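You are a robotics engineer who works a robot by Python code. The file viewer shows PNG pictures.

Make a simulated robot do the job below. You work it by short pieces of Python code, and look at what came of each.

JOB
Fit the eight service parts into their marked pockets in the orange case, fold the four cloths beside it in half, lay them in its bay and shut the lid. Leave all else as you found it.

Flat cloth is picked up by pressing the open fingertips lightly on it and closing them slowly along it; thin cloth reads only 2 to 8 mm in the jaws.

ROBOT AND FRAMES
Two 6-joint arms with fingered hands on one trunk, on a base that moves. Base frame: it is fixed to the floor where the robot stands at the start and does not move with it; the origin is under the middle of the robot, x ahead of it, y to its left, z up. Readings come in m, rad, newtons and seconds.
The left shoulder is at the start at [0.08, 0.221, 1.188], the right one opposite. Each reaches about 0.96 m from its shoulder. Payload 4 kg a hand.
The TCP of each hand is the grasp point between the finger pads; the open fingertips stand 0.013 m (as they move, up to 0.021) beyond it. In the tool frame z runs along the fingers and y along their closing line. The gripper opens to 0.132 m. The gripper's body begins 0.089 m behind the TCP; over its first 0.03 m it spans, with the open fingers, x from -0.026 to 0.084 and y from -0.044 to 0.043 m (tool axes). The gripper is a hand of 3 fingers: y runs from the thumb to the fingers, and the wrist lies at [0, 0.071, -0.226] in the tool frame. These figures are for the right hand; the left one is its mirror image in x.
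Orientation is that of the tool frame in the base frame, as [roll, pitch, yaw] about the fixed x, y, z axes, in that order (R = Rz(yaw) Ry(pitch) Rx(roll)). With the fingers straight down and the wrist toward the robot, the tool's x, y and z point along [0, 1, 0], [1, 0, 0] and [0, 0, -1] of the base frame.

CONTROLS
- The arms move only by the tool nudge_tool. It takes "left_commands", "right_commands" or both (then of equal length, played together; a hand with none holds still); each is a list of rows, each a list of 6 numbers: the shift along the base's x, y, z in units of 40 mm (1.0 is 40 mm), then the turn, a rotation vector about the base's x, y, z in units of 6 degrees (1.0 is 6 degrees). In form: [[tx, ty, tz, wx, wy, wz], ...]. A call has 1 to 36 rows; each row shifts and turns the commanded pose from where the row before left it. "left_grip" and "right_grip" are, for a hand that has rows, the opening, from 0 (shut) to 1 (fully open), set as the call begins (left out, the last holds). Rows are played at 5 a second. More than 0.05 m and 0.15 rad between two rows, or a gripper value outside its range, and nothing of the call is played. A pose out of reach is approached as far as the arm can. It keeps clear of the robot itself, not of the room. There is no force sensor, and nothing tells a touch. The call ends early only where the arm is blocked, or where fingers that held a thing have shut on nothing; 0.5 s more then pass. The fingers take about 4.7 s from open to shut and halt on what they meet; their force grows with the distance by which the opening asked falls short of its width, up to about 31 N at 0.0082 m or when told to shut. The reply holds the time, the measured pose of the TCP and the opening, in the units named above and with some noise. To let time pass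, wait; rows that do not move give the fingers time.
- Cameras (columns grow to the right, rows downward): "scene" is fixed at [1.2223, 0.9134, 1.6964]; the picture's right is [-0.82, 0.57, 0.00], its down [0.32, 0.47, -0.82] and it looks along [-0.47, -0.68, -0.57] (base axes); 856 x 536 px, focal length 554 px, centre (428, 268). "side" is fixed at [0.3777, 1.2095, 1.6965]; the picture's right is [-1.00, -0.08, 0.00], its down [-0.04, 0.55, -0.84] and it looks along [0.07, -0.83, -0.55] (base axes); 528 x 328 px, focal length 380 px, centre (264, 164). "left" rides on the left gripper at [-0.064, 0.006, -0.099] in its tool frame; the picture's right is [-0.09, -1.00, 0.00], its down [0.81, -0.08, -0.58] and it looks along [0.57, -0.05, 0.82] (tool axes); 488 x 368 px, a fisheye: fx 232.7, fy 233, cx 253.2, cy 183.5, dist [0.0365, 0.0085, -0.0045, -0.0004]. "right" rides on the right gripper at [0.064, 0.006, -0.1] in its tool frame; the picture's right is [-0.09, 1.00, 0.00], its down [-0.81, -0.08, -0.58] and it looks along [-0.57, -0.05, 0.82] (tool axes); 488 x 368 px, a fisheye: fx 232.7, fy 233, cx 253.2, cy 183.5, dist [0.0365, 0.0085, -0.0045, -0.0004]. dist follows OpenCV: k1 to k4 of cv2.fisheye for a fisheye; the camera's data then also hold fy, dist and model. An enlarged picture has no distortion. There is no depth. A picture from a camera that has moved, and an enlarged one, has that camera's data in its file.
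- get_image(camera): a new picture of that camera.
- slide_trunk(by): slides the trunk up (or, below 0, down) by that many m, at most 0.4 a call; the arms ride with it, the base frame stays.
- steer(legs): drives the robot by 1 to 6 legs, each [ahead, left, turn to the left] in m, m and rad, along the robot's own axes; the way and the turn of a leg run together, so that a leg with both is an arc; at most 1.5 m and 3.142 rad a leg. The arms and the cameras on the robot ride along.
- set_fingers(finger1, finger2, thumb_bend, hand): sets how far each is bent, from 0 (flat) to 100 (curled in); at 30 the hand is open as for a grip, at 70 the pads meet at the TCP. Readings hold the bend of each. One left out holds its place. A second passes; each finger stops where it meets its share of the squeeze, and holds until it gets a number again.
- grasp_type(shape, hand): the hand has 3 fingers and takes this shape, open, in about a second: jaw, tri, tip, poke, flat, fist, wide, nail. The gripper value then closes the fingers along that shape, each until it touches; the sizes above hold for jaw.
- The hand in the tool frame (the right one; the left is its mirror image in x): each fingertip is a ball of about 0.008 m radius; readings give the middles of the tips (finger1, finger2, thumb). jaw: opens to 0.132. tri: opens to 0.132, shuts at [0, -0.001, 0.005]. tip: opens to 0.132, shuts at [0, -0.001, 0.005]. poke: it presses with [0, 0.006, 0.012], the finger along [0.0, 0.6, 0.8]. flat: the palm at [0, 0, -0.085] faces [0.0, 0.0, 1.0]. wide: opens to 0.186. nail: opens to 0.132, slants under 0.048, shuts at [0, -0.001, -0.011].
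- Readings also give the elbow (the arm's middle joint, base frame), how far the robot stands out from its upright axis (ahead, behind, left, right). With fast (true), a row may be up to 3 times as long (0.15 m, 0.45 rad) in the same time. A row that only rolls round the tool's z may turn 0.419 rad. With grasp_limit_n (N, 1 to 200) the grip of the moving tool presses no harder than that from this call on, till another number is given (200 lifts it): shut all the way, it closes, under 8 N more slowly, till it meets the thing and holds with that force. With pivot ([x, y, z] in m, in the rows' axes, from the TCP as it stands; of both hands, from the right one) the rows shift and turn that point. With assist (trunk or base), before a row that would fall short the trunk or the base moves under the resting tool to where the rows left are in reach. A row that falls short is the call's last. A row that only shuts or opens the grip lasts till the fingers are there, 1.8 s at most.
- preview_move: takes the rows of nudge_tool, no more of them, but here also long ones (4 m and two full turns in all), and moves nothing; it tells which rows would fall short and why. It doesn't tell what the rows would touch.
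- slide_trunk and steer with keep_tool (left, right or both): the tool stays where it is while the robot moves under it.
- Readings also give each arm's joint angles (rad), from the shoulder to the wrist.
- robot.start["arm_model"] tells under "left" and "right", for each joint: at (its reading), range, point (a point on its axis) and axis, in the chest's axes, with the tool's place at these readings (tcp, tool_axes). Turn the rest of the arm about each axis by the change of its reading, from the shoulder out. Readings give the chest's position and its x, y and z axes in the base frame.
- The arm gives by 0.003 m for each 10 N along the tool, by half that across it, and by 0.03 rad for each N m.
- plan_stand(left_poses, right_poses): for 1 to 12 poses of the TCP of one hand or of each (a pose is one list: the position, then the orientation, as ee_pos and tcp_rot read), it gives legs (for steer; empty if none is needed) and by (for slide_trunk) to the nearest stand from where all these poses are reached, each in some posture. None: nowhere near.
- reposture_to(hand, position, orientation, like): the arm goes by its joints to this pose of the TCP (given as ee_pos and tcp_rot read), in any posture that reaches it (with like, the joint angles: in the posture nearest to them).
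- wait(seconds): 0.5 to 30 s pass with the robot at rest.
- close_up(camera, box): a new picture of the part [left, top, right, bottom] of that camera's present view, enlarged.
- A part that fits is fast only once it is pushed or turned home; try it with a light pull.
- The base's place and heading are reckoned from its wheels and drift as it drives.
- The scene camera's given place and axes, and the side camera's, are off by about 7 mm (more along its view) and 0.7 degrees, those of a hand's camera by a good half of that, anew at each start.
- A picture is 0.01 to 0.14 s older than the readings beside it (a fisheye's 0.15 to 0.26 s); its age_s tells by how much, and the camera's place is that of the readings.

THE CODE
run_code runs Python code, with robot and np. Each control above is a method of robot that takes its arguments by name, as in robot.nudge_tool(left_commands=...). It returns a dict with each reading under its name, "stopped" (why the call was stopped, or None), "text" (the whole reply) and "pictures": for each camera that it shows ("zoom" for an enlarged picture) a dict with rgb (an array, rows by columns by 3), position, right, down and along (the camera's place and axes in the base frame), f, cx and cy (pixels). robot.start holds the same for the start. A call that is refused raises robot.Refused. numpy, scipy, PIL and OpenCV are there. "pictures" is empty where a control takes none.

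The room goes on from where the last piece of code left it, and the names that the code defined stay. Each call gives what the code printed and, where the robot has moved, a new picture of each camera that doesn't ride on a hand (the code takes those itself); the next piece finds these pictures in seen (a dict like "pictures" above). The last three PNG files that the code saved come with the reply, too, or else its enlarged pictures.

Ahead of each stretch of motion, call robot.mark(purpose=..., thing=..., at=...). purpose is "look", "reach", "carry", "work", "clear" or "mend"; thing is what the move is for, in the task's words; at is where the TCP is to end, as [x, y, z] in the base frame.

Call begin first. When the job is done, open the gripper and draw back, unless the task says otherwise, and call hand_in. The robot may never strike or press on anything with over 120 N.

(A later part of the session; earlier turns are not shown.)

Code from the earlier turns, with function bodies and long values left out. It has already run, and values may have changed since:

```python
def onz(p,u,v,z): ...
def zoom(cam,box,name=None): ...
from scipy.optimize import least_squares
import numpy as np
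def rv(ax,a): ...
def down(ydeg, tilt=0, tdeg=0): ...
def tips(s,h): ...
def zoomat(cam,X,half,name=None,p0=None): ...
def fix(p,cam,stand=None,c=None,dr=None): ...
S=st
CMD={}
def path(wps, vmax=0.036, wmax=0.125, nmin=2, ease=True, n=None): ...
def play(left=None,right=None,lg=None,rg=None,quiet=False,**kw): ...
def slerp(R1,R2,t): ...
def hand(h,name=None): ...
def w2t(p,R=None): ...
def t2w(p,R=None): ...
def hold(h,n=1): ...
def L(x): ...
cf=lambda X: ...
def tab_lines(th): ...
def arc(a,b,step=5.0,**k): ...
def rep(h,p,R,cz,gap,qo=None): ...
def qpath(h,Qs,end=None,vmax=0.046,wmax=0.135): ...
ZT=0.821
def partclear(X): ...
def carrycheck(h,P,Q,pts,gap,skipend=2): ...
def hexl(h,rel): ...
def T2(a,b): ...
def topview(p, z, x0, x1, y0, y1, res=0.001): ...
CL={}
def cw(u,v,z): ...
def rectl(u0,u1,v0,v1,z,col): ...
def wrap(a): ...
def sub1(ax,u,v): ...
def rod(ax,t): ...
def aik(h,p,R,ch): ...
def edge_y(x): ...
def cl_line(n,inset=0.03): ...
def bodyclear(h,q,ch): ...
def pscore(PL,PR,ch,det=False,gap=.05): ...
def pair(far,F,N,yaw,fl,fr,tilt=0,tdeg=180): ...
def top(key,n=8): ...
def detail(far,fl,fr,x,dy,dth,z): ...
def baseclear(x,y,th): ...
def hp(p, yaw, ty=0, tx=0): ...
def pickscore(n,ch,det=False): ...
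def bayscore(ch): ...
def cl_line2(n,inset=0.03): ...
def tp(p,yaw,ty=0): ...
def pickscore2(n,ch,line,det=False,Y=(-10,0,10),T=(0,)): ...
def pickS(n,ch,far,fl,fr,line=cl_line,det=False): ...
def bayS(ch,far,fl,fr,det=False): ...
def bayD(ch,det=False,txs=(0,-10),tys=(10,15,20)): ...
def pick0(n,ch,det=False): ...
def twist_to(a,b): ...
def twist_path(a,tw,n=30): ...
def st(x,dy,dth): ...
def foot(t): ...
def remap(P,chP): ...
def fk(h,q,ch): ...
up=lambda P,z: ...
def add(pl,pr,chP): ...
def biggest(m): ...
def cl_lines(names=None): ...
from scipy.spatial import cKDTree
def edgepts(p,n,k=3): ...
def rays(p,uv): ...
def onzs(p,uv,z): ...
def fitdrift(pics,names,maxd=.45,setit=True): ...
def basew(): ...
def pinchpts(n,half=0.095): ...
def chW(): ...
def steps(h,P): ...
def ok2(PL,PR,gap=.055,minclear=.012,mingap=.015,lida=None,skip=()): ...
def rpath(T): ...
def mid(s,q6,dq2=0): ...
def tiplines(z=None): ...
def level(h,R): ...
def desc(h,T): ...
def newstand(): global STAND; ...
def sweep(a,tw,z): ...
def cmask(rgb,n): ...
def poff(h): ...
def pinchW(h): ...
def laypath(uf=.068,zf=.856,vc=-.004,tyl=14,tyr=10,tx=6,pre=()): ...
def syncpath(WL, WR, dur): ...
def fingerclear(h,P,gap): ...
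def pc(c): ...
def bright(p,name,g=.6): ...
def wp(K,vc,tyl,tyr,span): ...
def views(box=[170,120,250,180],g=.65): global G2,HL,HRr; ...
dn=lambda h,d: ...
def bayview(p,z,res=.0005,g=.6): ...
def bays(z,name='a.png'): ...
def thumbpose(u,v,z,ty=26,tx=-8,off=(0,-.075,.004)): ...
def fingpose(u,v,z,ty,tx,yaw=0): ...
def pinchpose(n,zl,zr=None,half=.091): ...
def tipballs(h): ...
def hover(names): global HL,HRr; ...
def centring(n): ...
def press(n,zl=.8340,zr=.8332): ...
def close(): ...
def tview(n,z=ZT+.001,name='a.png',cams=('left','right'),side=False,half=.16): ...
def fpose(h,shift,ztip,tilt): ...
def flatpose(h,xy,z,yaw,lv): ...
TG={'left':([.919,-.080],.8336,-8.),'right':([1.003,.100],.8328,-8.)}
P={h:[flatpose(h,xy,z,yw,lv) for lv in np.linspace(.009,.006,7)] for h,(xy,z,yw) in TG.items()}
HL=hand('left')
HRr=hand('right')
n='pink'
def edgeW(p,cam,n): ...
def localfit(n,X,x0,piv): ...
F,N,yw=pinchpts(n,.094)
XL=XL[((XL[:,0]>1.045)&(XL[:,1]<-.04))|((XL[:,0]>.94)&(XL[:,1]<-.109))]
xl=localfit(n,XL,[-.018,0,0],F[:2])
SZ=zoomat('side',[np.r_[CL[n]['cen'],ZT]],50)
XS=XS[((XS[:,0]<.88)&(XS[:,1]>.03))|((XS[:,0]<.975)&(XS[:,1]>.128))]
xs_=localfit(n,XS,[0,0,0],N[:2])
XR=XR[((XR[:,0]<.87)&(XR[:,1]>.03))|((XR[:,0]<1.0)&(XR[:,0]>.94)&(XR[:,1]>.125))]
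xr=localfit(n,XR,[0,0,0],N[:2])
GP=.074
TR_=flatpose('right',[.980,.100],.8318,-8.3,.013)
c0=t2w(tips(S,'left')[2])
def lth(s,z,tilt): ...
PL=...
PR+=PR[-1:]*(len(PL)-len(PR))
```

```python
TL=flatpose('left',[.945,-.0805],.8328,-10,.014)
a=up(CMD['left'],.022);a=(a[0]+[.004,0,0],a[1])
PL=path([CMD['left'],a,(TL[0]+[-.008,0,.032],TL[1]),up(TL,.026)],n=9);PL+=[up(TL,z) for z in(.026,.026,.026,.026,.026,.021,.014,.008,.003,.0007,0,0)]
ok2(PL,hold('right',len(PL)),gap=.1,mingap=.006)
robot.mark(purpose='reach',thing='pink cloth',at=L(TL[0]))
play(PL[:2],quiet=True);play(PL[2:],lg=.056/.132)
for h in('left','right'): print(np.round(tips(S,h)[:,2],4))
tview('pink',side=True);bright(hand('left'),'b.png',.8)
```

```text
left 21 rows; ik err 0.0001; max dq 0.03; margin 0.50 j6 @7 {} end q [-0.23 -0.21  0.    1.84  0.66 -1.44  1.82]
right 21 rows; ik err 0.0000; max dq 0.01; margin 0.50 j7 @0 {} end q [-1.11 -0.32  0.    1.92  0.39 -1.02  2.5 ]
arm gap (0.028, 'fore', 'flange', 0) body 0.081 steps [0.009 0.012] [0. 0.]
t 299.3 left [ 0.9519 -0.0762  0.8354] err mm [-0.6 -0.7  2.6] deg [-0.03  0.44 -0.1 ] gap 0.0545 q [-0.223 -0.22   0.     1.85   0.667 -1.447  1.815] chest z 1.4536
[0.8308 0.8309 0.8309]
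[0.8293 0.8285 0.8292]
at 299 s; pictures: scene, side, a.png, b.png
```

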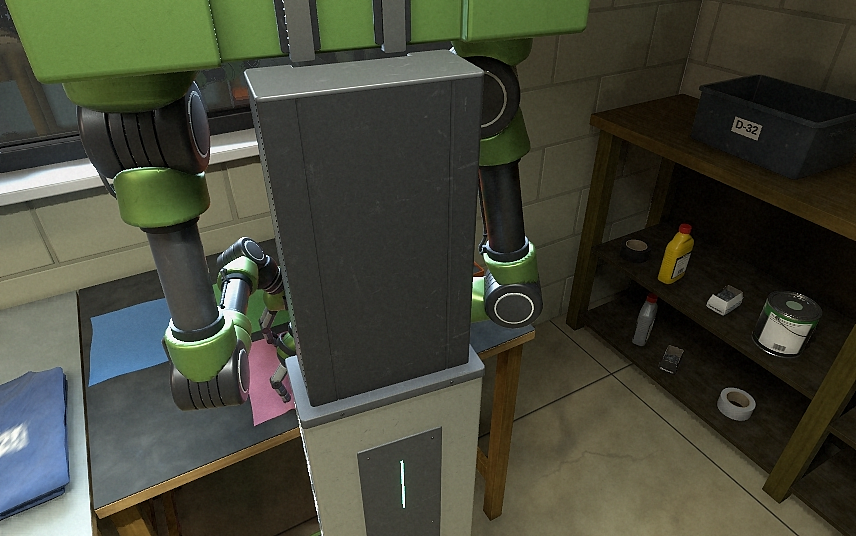

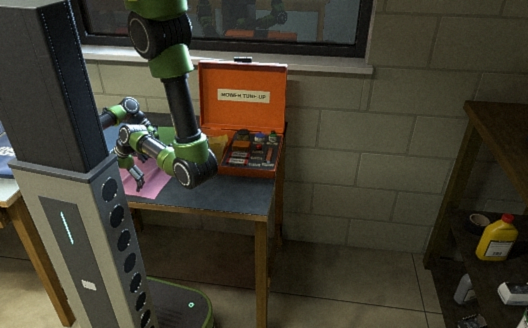

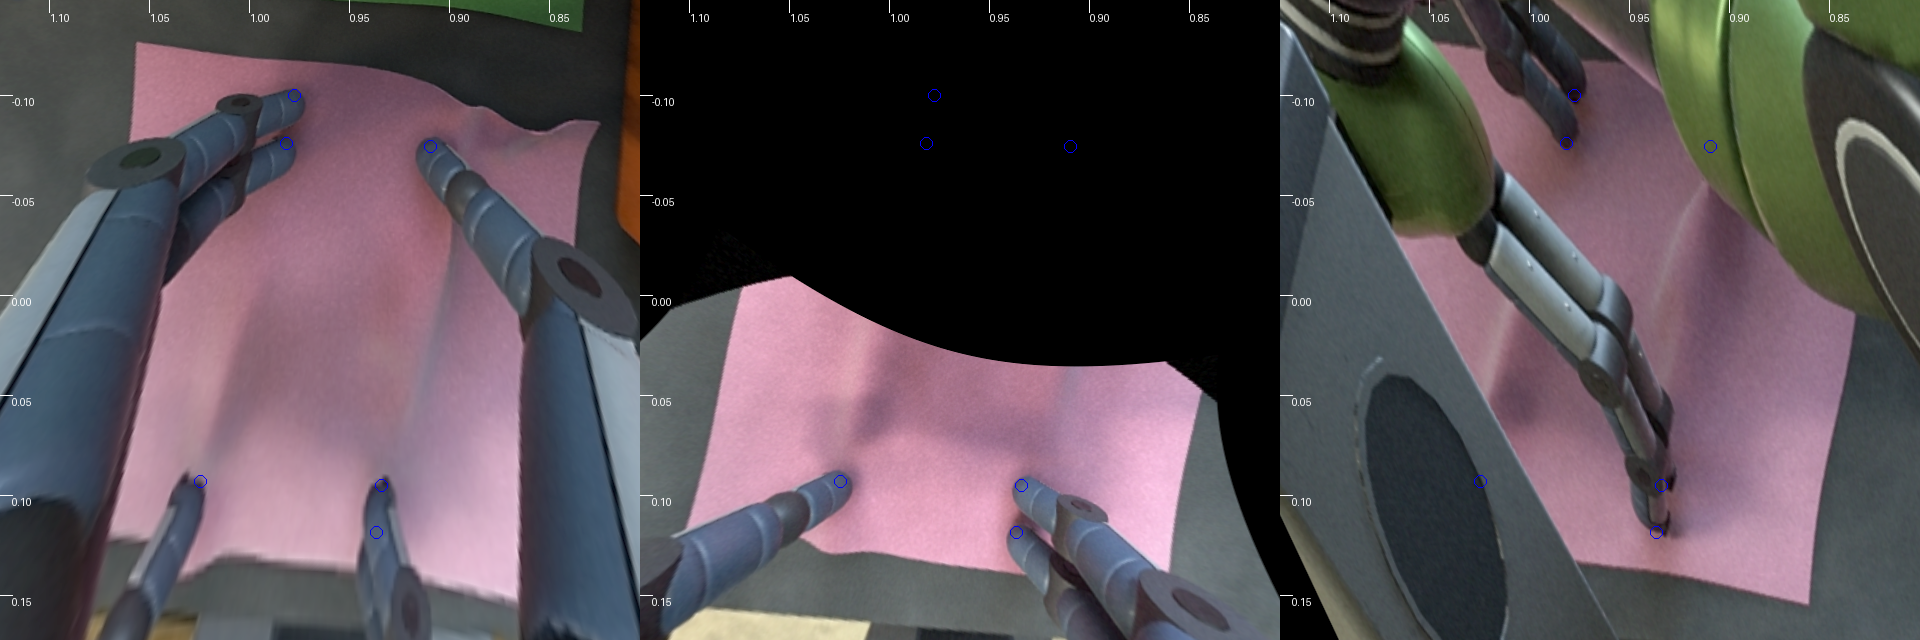

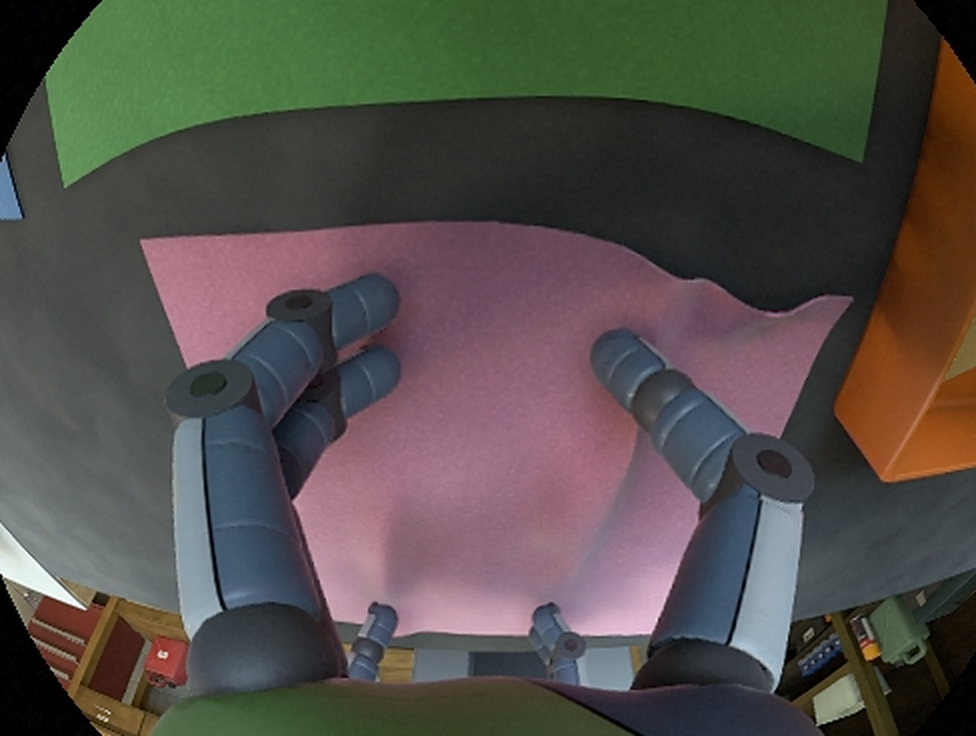

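```python
robot.mark(purpose='work',thing='pink cloth',at=L(CMD['left'][0]))
play(hold('left',1),hold('right',1),lg=.030/.132,rg=.042/.132,grasp_limit_n=200)
for h in('left','right'): print(np.round(tips(S,h)[:,2],4),S[h+'_fingertips'])
tview('pink',side=True);bright(hand('left'),'b.png',.8);bright(hand('right'),'c.png',.9)
```

```text
STOPPED: stopped in row 1 (left hand): the held thing left the tool; the commanded pose is now the measured one
t: 301.0
left_ee_pos: [0.9519, -0.076, 0.8351]
left_tcp_rot: [3.128, -0.002, 1.382]
left_finger_gap: 0.0297
left_shape: jaw
left_bend: [60.0, 61.0, 61.0]
left_fingertips: [[-0.0119, 0.0237, 0.0053], [0.0128, 0.0218, 0.005], [0.0, -0.0229, 0.004]]
left_joint angles: [-0.229, -0.218, 0.0, 1.85, 0.66, -1.449, 1.822]
left_elbow: [1.171, 0.22, 1.079]
right_ee_pos: [0.9893, 0.1046, 0.8334]
right_tcp_rot: [3.128, 0.003, -1.726]
right_finger_gap: 0.0143
right_shape: jaw
right_bend: [70.0, 69.0, 67.0]
right_fingertips: [[0.0121, 0.0102, 0.0029], [-0.0118, 0.0104, 0.0028], [-0.0004, -0.01, 0.0005]]
right_joint angles: [-1.112, -0.321, 0.0, 1.927, 0.387, -1.028, 2.505]
right_elbow: [0.658, 0.334, 1.086]
left joints allow a turn about the tool's z of: [0.873, -0.873]
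right joints allow a turn about the tool's z of: [0.349, -1.571]
trunk travel left (down, up): [-0.706, 0.134]
robot x, y, heading: [0.956, 0.3069, -1.805]
stands out: [0.46, 0.29, 0.31, 0.36]
chest position: [0.9547, 0.3076, 1.4536]
chest axes: [[-0.2296, -0.9733, -0.0006], [0.9733, -0.2296, -0.0003], [0.0002, -0.0007, 1.0]]
stopped in row 1 (left hand): the held thing left the tool; the commanded pose is now the measured one
t 301.0 left [ 0.9519 -0.076   0.8351] err mm [0. 0. 0.] deg [0. 0. 0.] gap 0.0297 q [-0.229 -0.218  0.     1.85   0.66  -1.449  1.822] chest z 1.4536
t 301.0 right [0.9893 0.1046 0.8334] err mm [0. 0. 0.] deg [0. 0. 0.] gap 0.0143 q [-1.112 -0.321  0.     1.927  0.387 -1.028  2.505] chest z 1.4536
[0.8301 0.8304 0.8308] [[-0.0119, 0.0237, 0.0053], [0.0128, 0.0218, 0.005], [0.0, -0.0229, 0.004]]
[0.8306 0.8308 0.8328] [[0.0121, 0.0102, 0.0029], [-0.0118, 0.0104, 0.0028], [-0.0004, -0.01, 0.0005]]
at 301 s; pictures: scene, side, a.png, b.png, c.png
```

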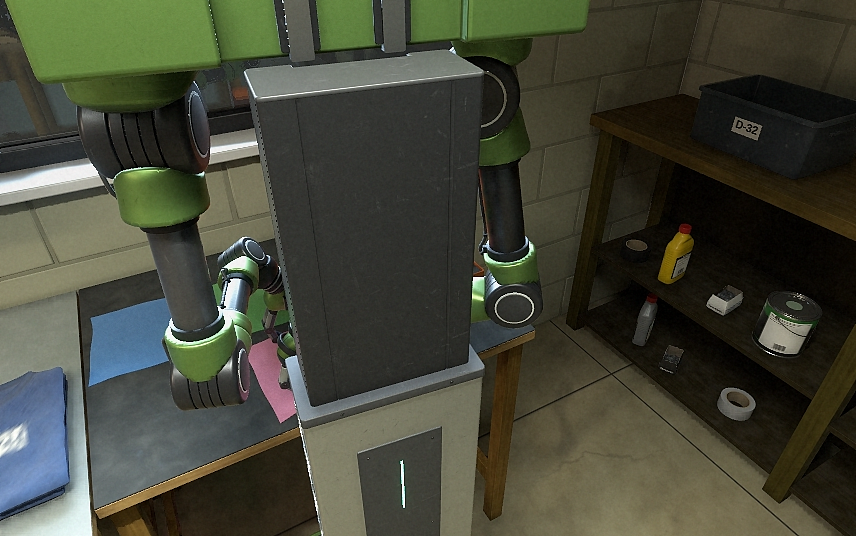

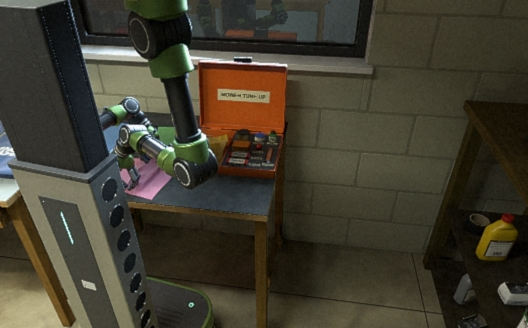

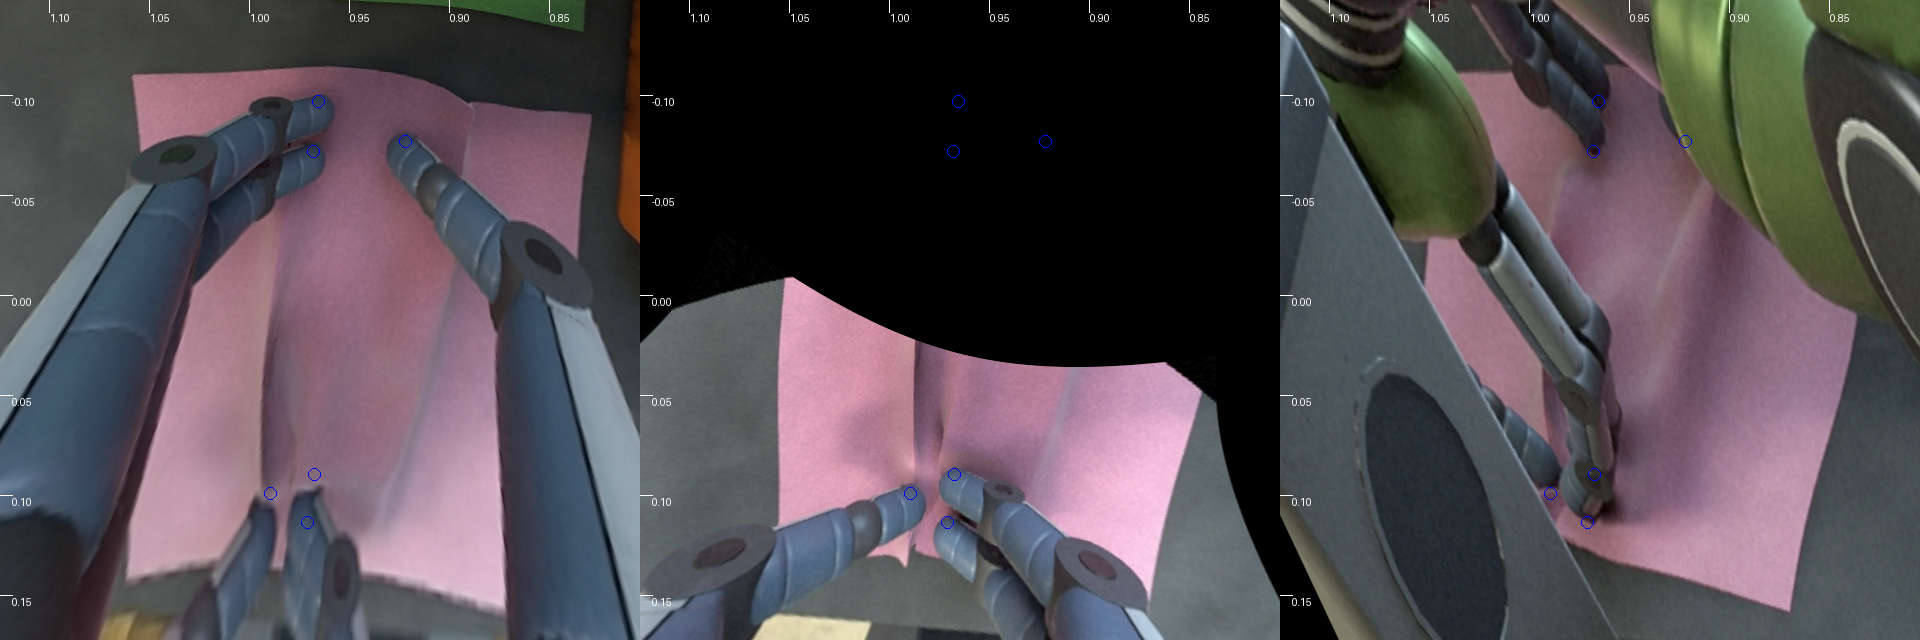

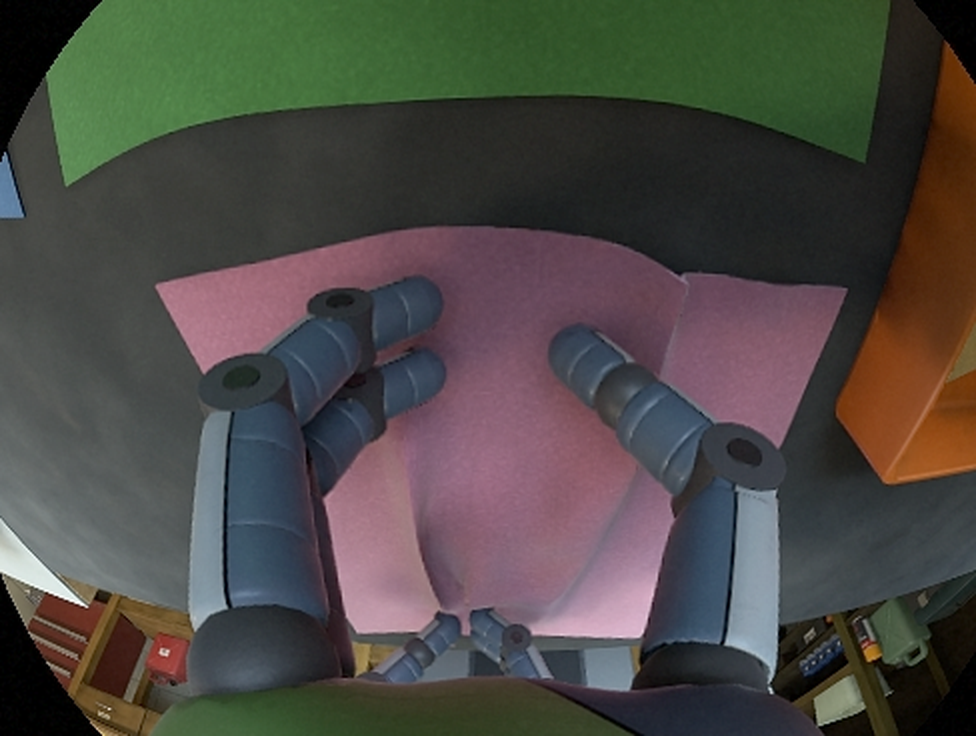

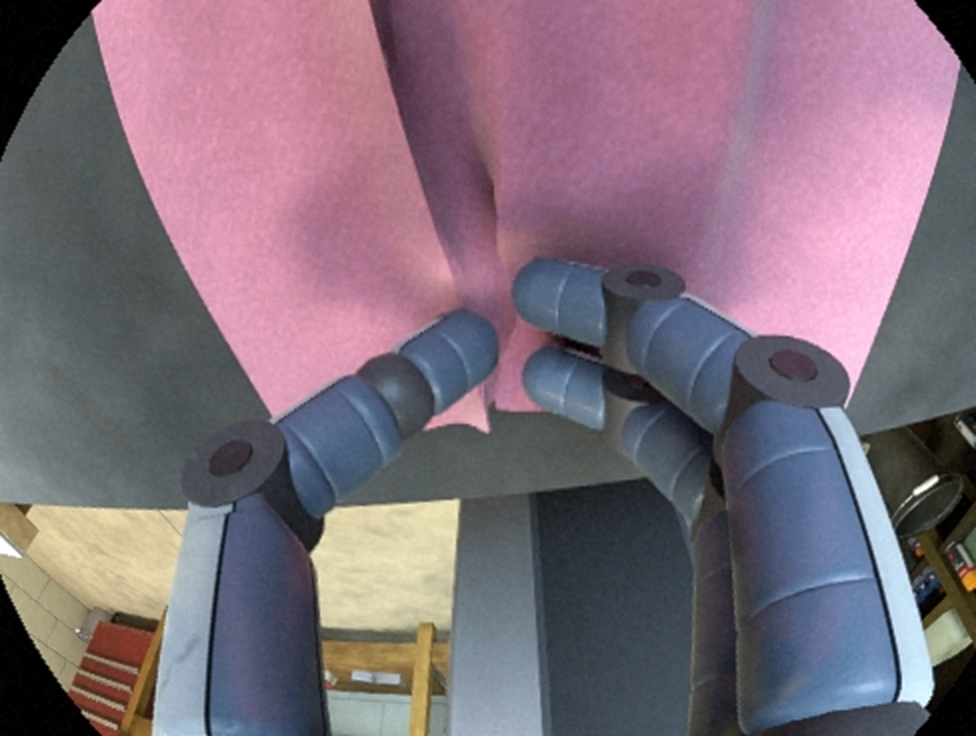

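```python
exl=np.array([np.cos(np.radians(-8.3)),np.sin(np.radians(-8.3)),0])
c=t2w(CMD['right'][0])[:2]
ss=np.linspace(0,1,16)[1:];PR=[flatpose('right',c+exl[:2]*.018*s,.8328,-8.3,.014) for s in ss];PR+=PR[-1:]
PL=[flatpose('left',[.945,-.0805],.8336,-10,.02)]*len(PR)
ok2(PL,PR,gap=.09,mingap=.006)
robot.mark(purpose='mend',thing='pink cloth',at=L(PR[-1][0]))
play(PL,PR,rg=.09/.132)
for h in('left','right'): print(np.round(tips(S,h)[:,2],4),S[h+'_fingertips'])
tview('pink',side=True);bright(hand('left'),'b.png',.8);bright(hand('right'),'c.png',.9)
```

```text
left 16 rows; ik err 0.0000; max dq 0.01; margin 0.56 j6 @0 {} end q [-0.23 -0.21  0.    1.84  0.65 -1.44  1.82]
right 16 rows; ik err 0.0000; max dq 0.01; margin 0.46 j7 @14 {} end q [-1.14 -0.28  0.    1.89  0.37 -1.02  2.54]
arm gap (0.033, 'fore', 'flange', 14) body 0.081 steps [0.002 0.007] [0.001 0.004]
t 305.1 left [ 0.9522 -0.076   0.8355] err mm [-0.3 -0.5  1.9] deg [-0.23  0.3  -0.1 ] gap 0.0299 q [-0.23  -0.222  0.     1.854  0.656 -1.443  1.82 ] chest z 1.4536
t 305.1 right [1.0085 0.1018 0.8344] err mm [1.4 0.  1.6] deg [ 0.05 -0.44  0.13] gap 0.0911 q [-1.145 -0.279  0.     1.897  0.37  -1.021  2.543] chest z 1.4536
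[0.8308 0.8292 0.831 ] [[-0.0112, 0.0232, 0.0051], [0.0118, 0.0228, 0.0066], [-0.0006, -0.0241, 0.0041]]
[0.8303 0.8285 0.8286] [[0.0117, 0.0526, 0.0044], [-0.0121, 0.0533, 0.0063], [0.0001, -0.0529, 0.0055]]
at 305 s; pictures: scene, side, a.png, b.png, c.png
```

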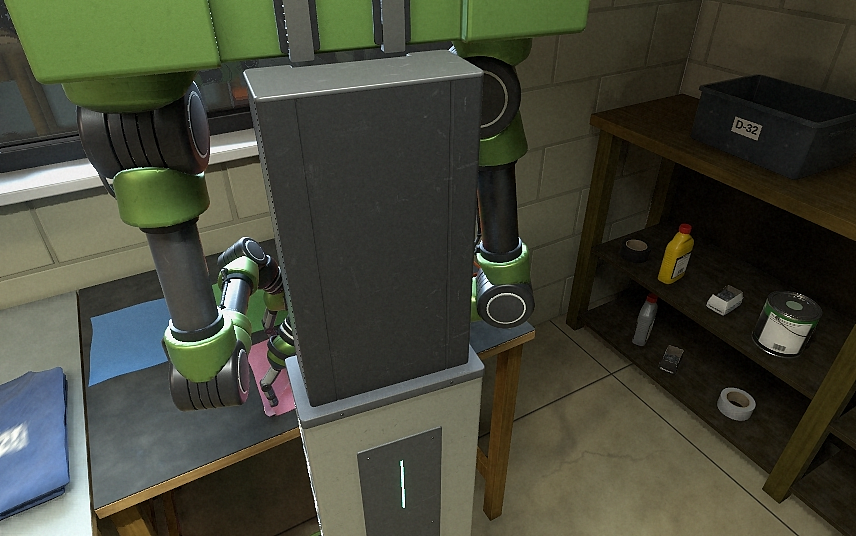

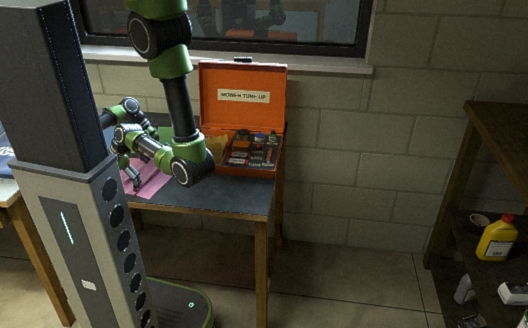

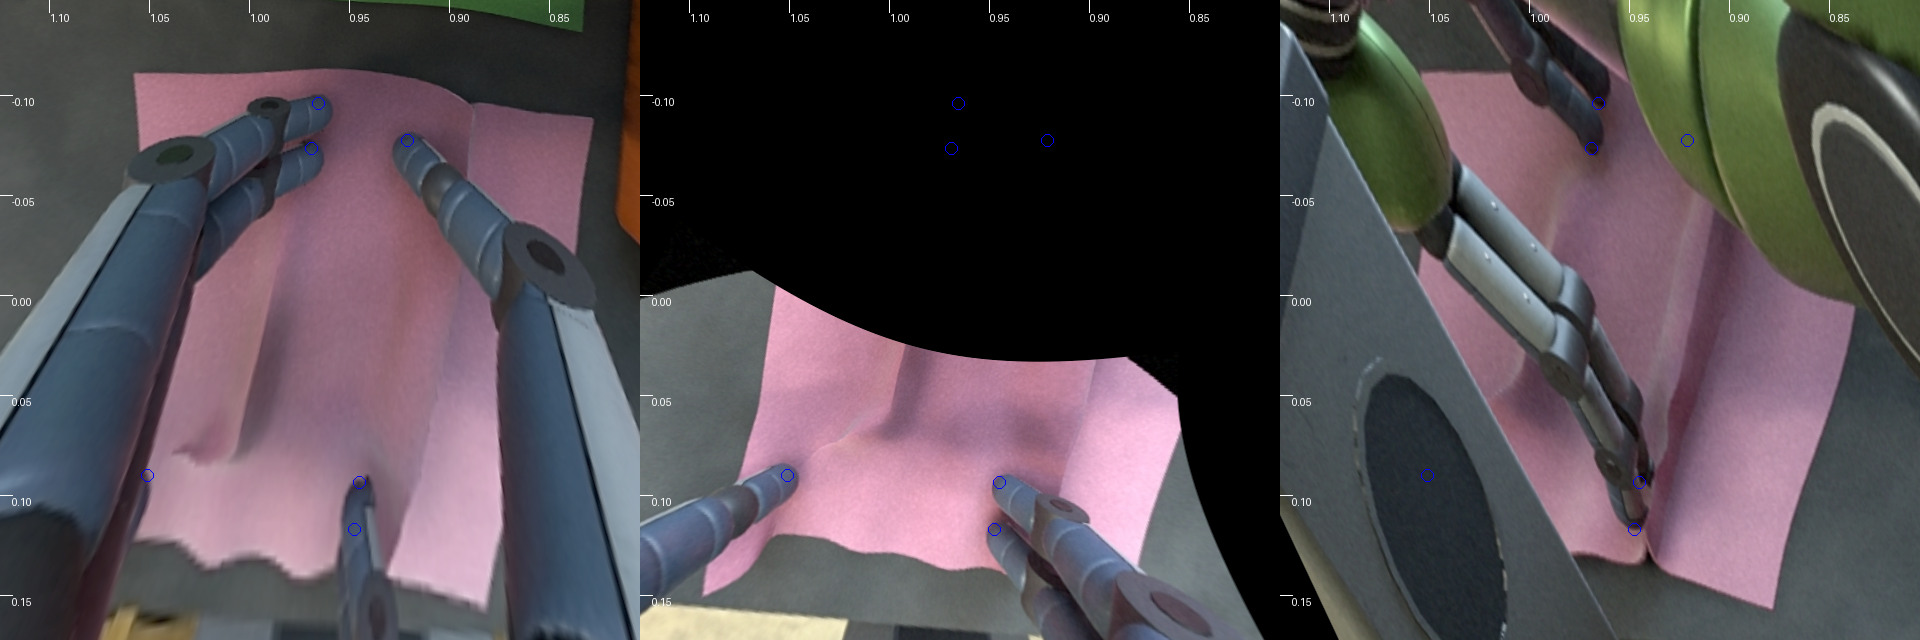

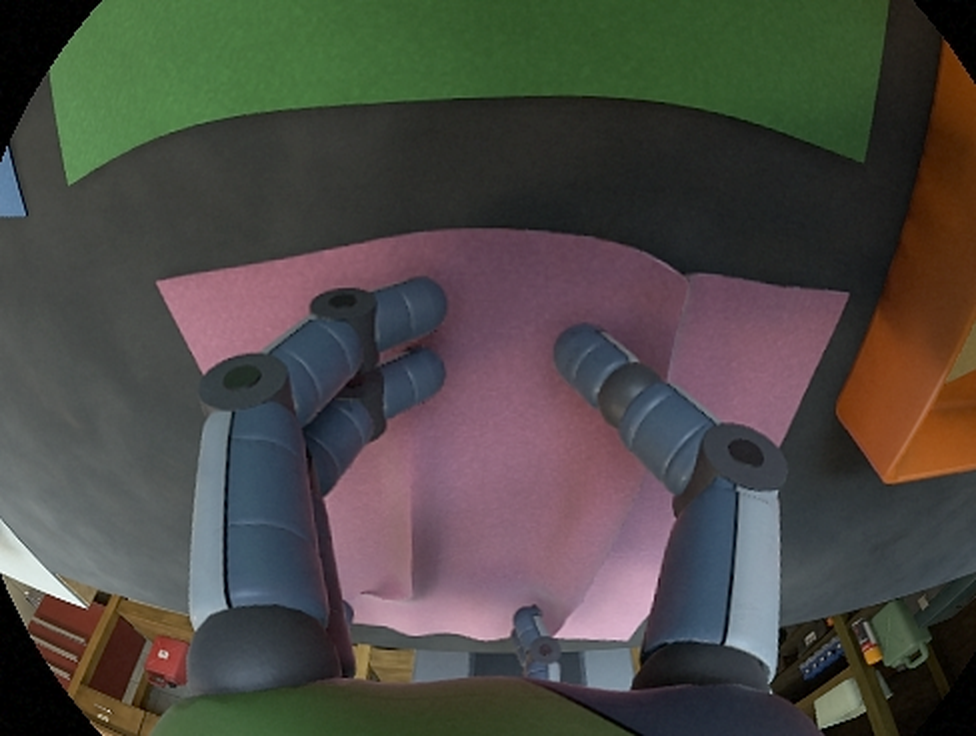

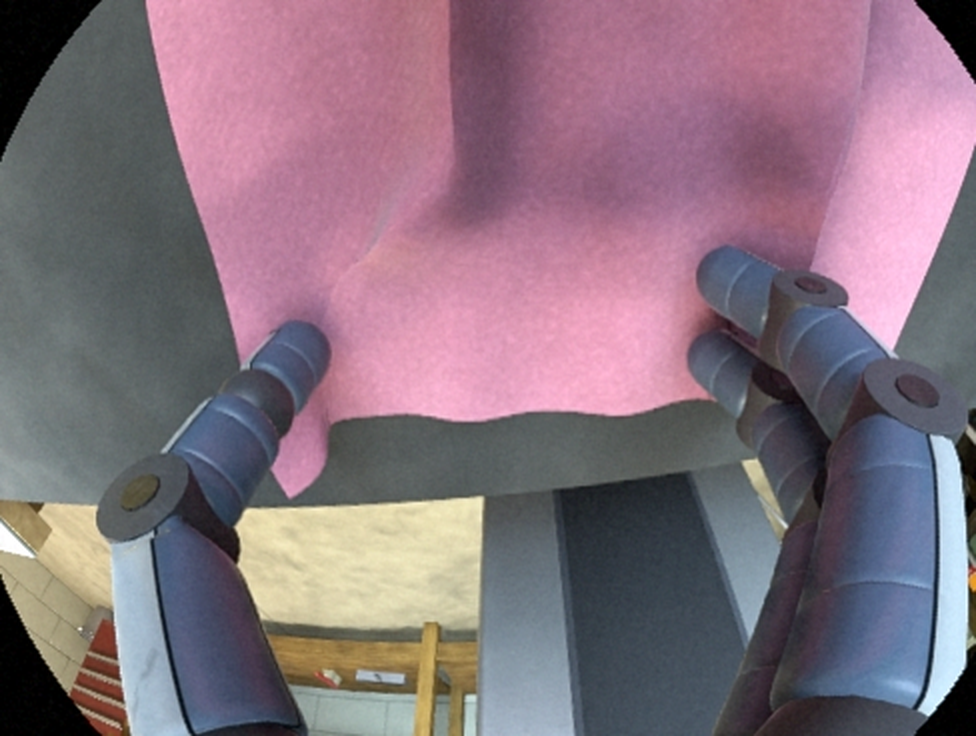

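```python
c=t2w(CMD['right'][0])[:2];cl_=np.array([.945,-.0805])
P1R=[flatpose('right',c+exl[:2]*.013*s,.8331,-8.3,.012) for s in(.25,.5,.75,1,1)];P1L=[flatpose('left',cl_,.8340,-10,.02)]*5
c=c+exl[:2]*.013;ss=(.08,.22,.38,.54,.7,.85,.96,1,1,1)
P2R=[flatpose('right',c+exl[:2]*.030*s,.8331,-8.3,.012) for s in ss];P2L=[flatpose('left',cl_+exl[:2]*.032*s,.8340,-10,.02) for s in ss]
ok2(P1L+P2L,P1R+P2R,gap=.11,mingap=.006)
robot.mark(purpose='mend',thing='pink cloth',at=L(P2R[-1][0]))
play(P1L+P2L,P1R+P2R,rg=.116/.132)
for h in('left','right'): print(np.round(tips(S,h)[:,2],4),S[h+'_fingertips'])
tview('pink',side=True,half=.18);bright(hand('left'),'b.png',.8);bright(hand('right'),'c.png',.9)
```

```text
left 15 rows; ik err 0.0001; max dq 0.02; margin 0.50 j6 @12 {} end q [-0.13 -0.23  0.    1.86  0.67 -1.51  1.74]
right 15 rows; ik err 0.0000; max dq 0.01; margin 0.39 j7 @12 {} end q [-1.2  -0.18  0.    1.8   0.33 -1.01  2.62]
arm gap (0.007, 'fore', 'flange', 12) body 0.074 steps [0.005 0.   ] [0.005 0.002]
t 308.9 left [ 0.9841 -0.0807  0.8347] err mm [-0.  -0.2  0.7] deg [-0.18 -0.    0.02] gap 0.0299 q [-0.127 -0.243  0.     1.871  0.667 -1.506  1.738] chest z 1.4536
t 308.9 right [1.0495 0.0951 0.8336] err mm [-0.   0.1  0.5] deg [ 0.23 -0.    0.13] gap 0.0927 q [-1.21  -0.178  0.     1.808  0.323 -1.016  2.621] chest z 1.4536
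[0.8301 0.8299 0.8314] [[-0.0112, 0.0232, 0.0051], [0.0119, 0.0232, 0.0052], [-0.0001, -0.0217, 0.0029]]
[0.8296 0.8291 0.8296] [[0.0122, 0.0536, 0.0046], [-0.0125, 0.0557, 0.0053], [-0.0002, -0.0548, 0.0033]]
at 309 s; pictures: scene, side, b.png, c.png
```

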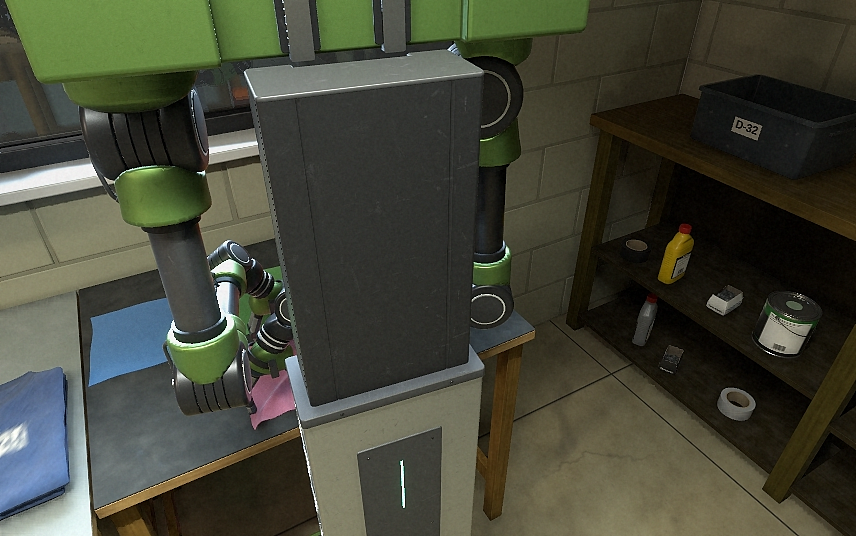

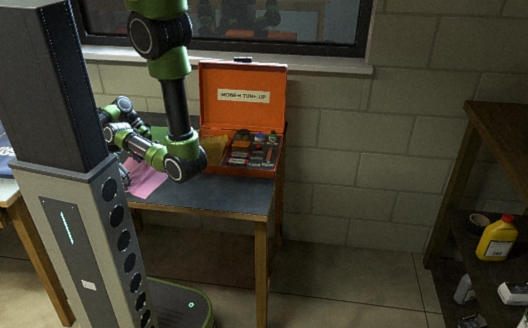

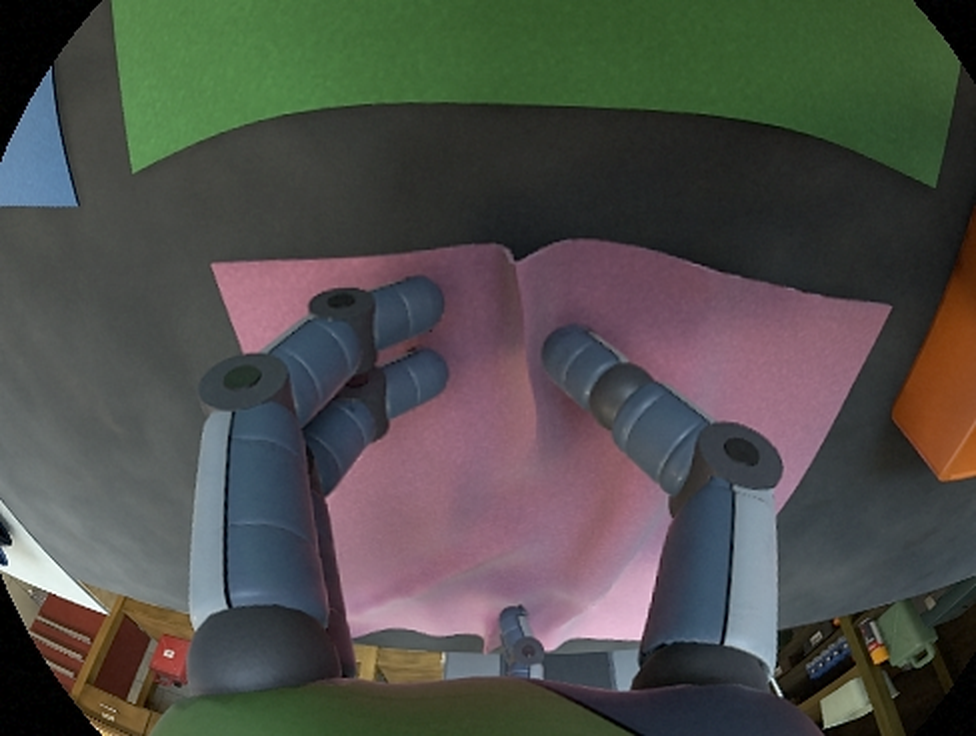

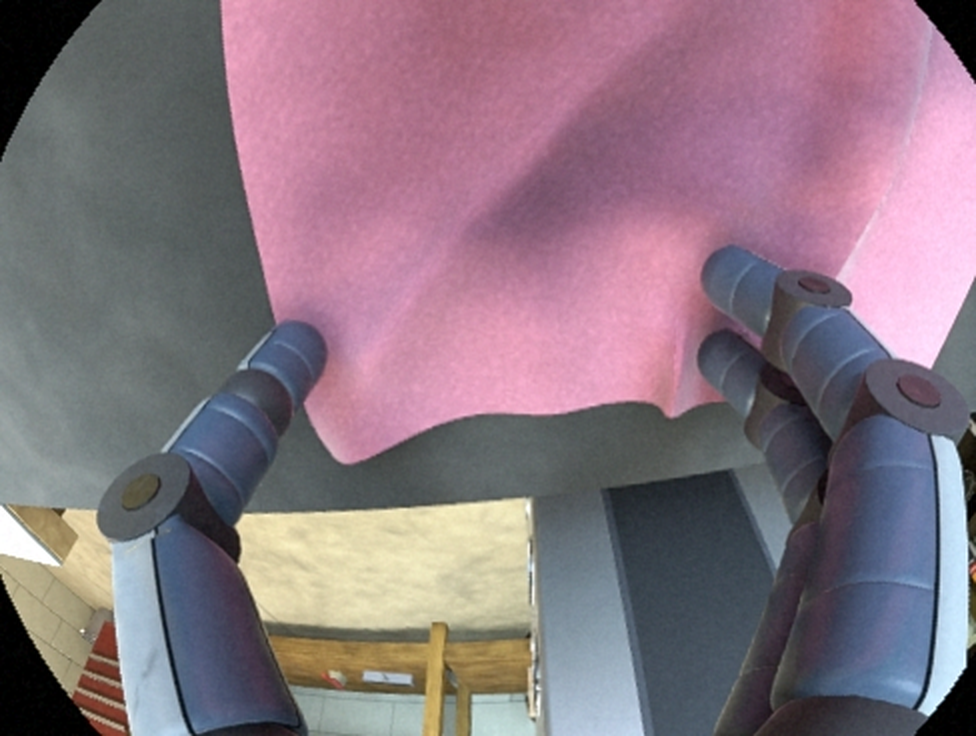

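```python
tview('pink',side=True,half=.16);bright(zoomat('side',[np.r_[CL['pink']['cen'],ZT]],45),'b.png',.8);bright(zoom('scene',[235,370,315,440]),'c.png',.9)
hl=fix(hand('left'),'left');hr=fix(hand('right'),'right')
for uv,z in(((211,263),0),((892,306),0),((516,262),.012),((535,440),.004),((490,652),.01)): print(uv,np.round(onz(hl,uv[0]/2,uv[1]/2,ZT+.001+z),3))
for uv,z in(((345,462),.012),((672,416),.008),((685,300),.006),((275,320),0),((935,365),0)): print(uv,np.round(onz(hr,uv[0]/2,uv[1]/2,ZT+.001+z),3))
for h in('left','right'): print(h,[L(t2w(t)) for t in tips(S,h)])
```

```text
(211, 263) [ 1.064 -0.118  0.822]
(892, 306) [ 0.84  -0.089  0.822]
(516, 262) [ 0.97  -0.112  0.834]
(535, 440) [ 0.968 -0.045  0.826]
(490, 652) [1.003 0.131 0.832]
(345, 462) [1.092 0.118 0.834]
(672, 416) [1.    0.126 0.83 ]
(685, 300) [0.996 0.092 0.828]
(275, 320) [1.098 0.076 0.822]
(935, 365) [0.892 0.141 0.822]
left [[0.9976, -0.1004, 0.8301], [1.0016, -0.0776, 0.8299], [0.9553, -0.0817, 0.8314]]
right [[0.985, 0.0869, 0.8296], [0.9864, 0.1116, 0.8291], [1.094, 0.0837, 0.8296]]
at 309 s; pictures: a.png, b.png, c.png
```

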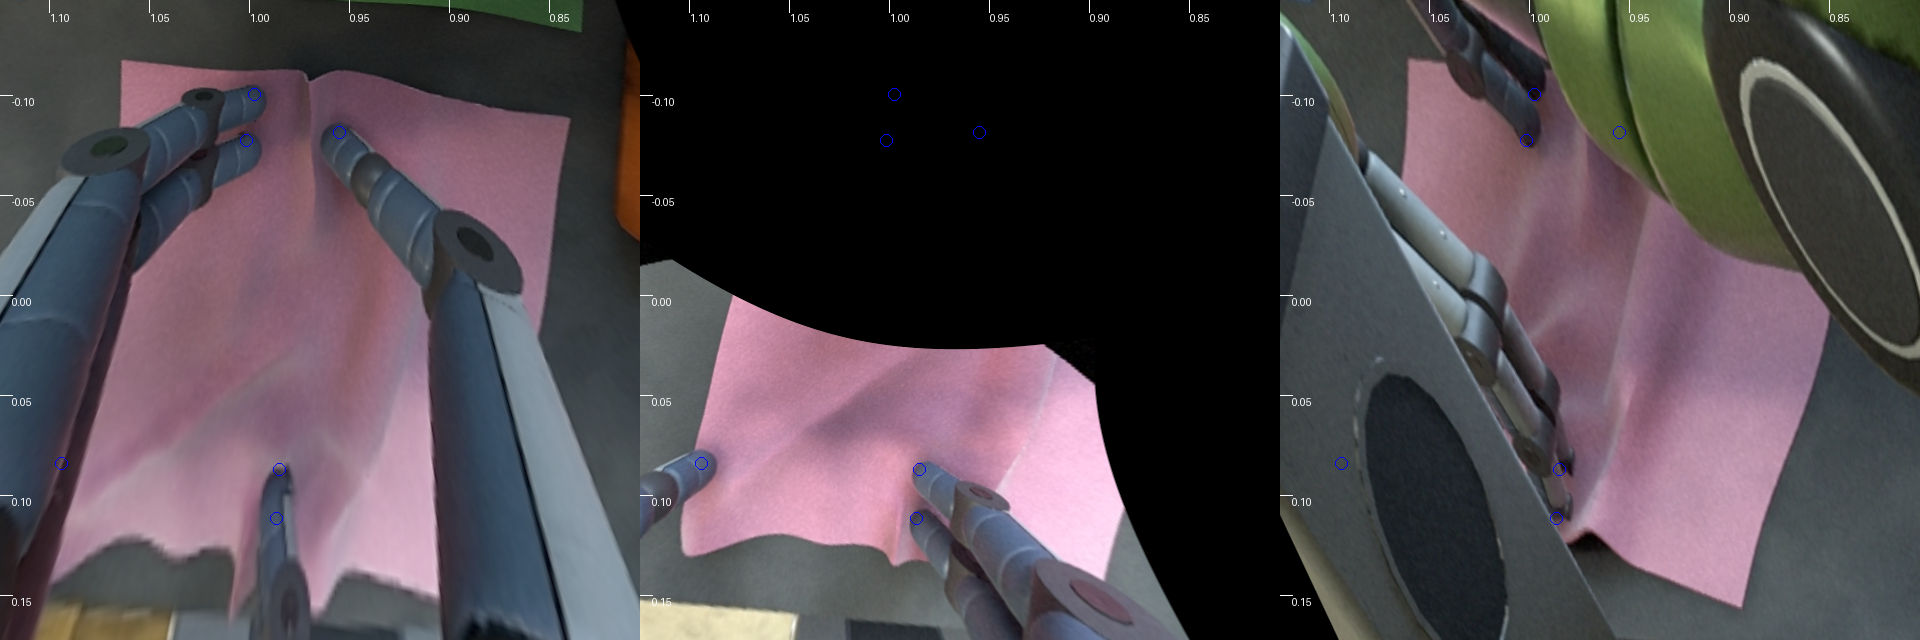

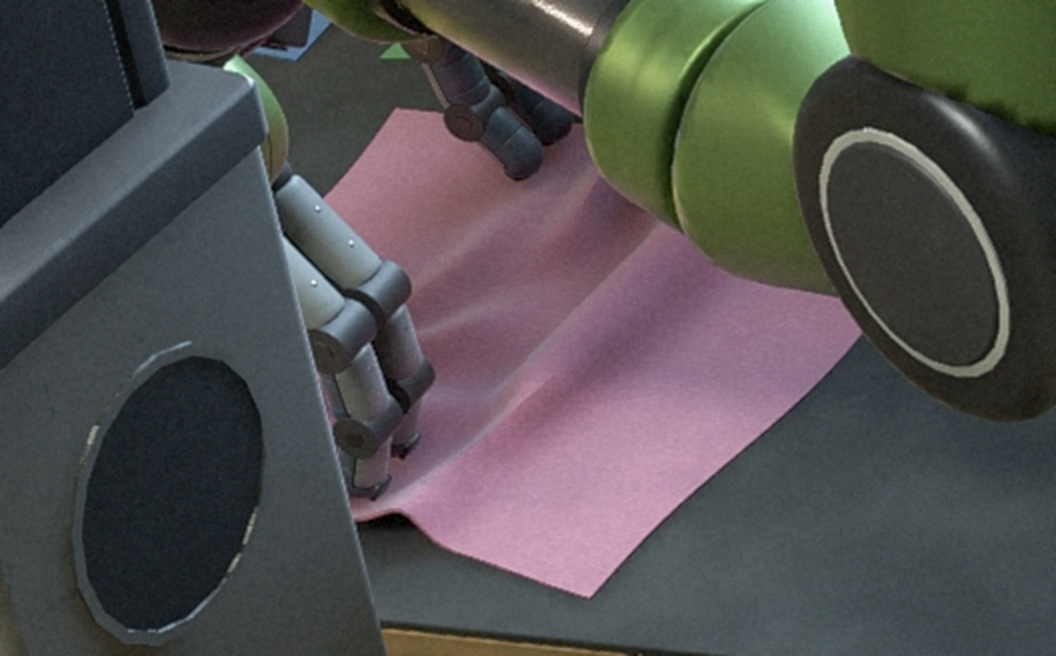

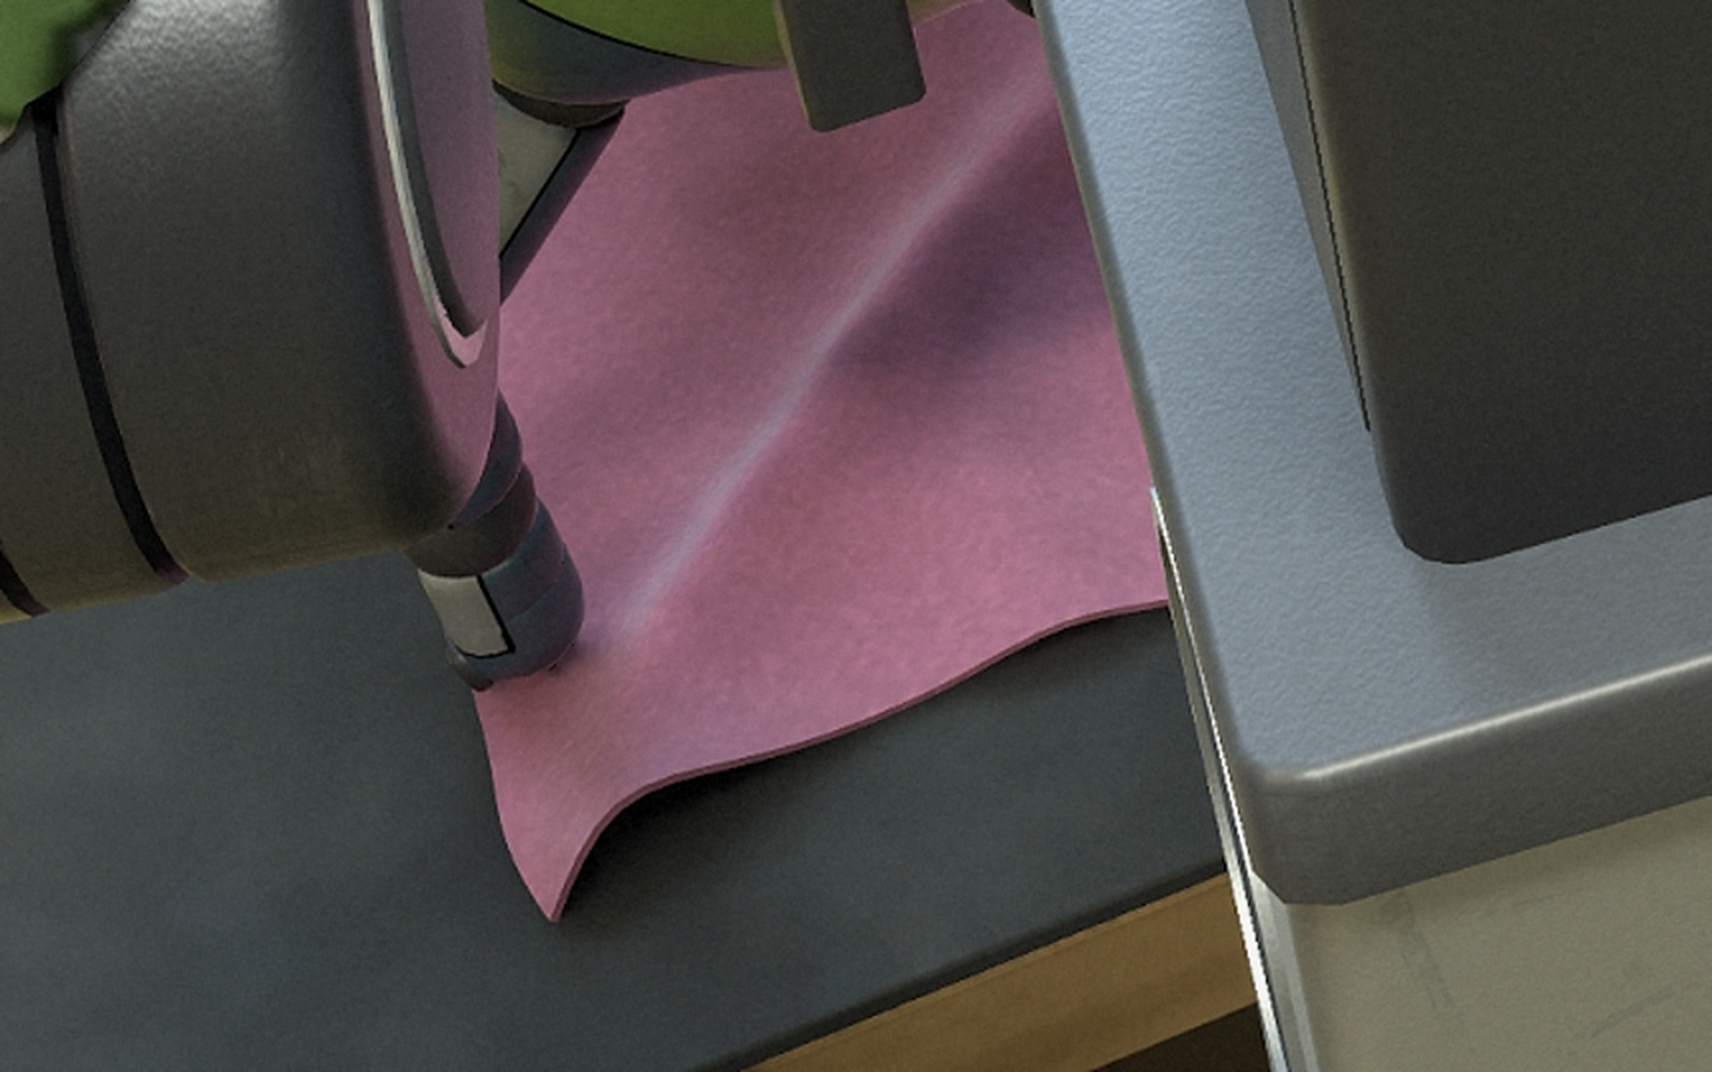

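```python
TL=flatpose('left',[.955,-.0785],.8338,-9,.018);TR_=flatpose('right',[.9985,.098],.8330,-9,.016)
PL=[up(CMD['left'],.003),up(CMD['left'],.008)];PR=[up(CMD['right'],.005),up(CMD['right'],.013)]
aL=up(CMD['left'],.009);aR=up(CMD['right'],.016)
ss=np.array([.05,.15,.28,.42,.57,.72,.85,.94,1,1])
mix=lambda a,b,s:(a[0]+(b[0]-a[0])*s,slerp(a[1],b[1],s))
QL_=[mix(aL,up(TL,.009),s) for s in ss]+[up(TL,z) for z in(.007,.004,.0015,0,0)];QR_=[mix(aR,up(TR_,.016),s) for s in ss]+[up(TR_,z) for z in(.012,.006,.002,0,0)]
ok2(PL+QL_,PR+QR_,gap=.09,mingap=.005)
robot.mark(purpose='reach',thing='pink cloth',at=L(TL[0]))
play(PL,PR,quiet=True);play(QL_,QR_,lg=.042/.132,rg=.037/.132)
for h in('left','right'): print(np.round(tips(S,h)[:,2],4),S[h+'_fingertips'])
tview('pink',side=True);bright(hand('left'),'b.png',.8);bright(hand('right'),'c.png',.9)
```

```text
left 17 rows; ik err 0.0000; max dq 0.01; margin 0.48 j6 @1 {} end q [-0.2  -0.23  0.    1.86  0.66 -1.45  1.81]
right 17 rows; ik err 0.0001; max dq 0.02; margin 0.37 j7 @2 {} end q [-1.15 -0.27  0.    1.89  0.35 -1.02  2.56]
arm gap (0.003, 'fore', 'flange', 1) body 0.074 steps [0.005 0.003] [0.008 0.002]
Traceback (most recent call last):
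  File "code157", line 7, in <module>
    ok2(PL+QL_,PR+QR_,gap=.09,mingap=.005)
    ~~~^^^^^^^^^^^^^^^^^^^^^^^^^^^^^^^^^^^
  File "code107", line 21, in ok2
    assert c>minclear and g[0]>mingap and b>.02
           ^^^^^^^^^^^^^^^^^^^^^^^^^^^^^^^^^^^^
AssertionError
at 309 s; pictures: scene, side
```

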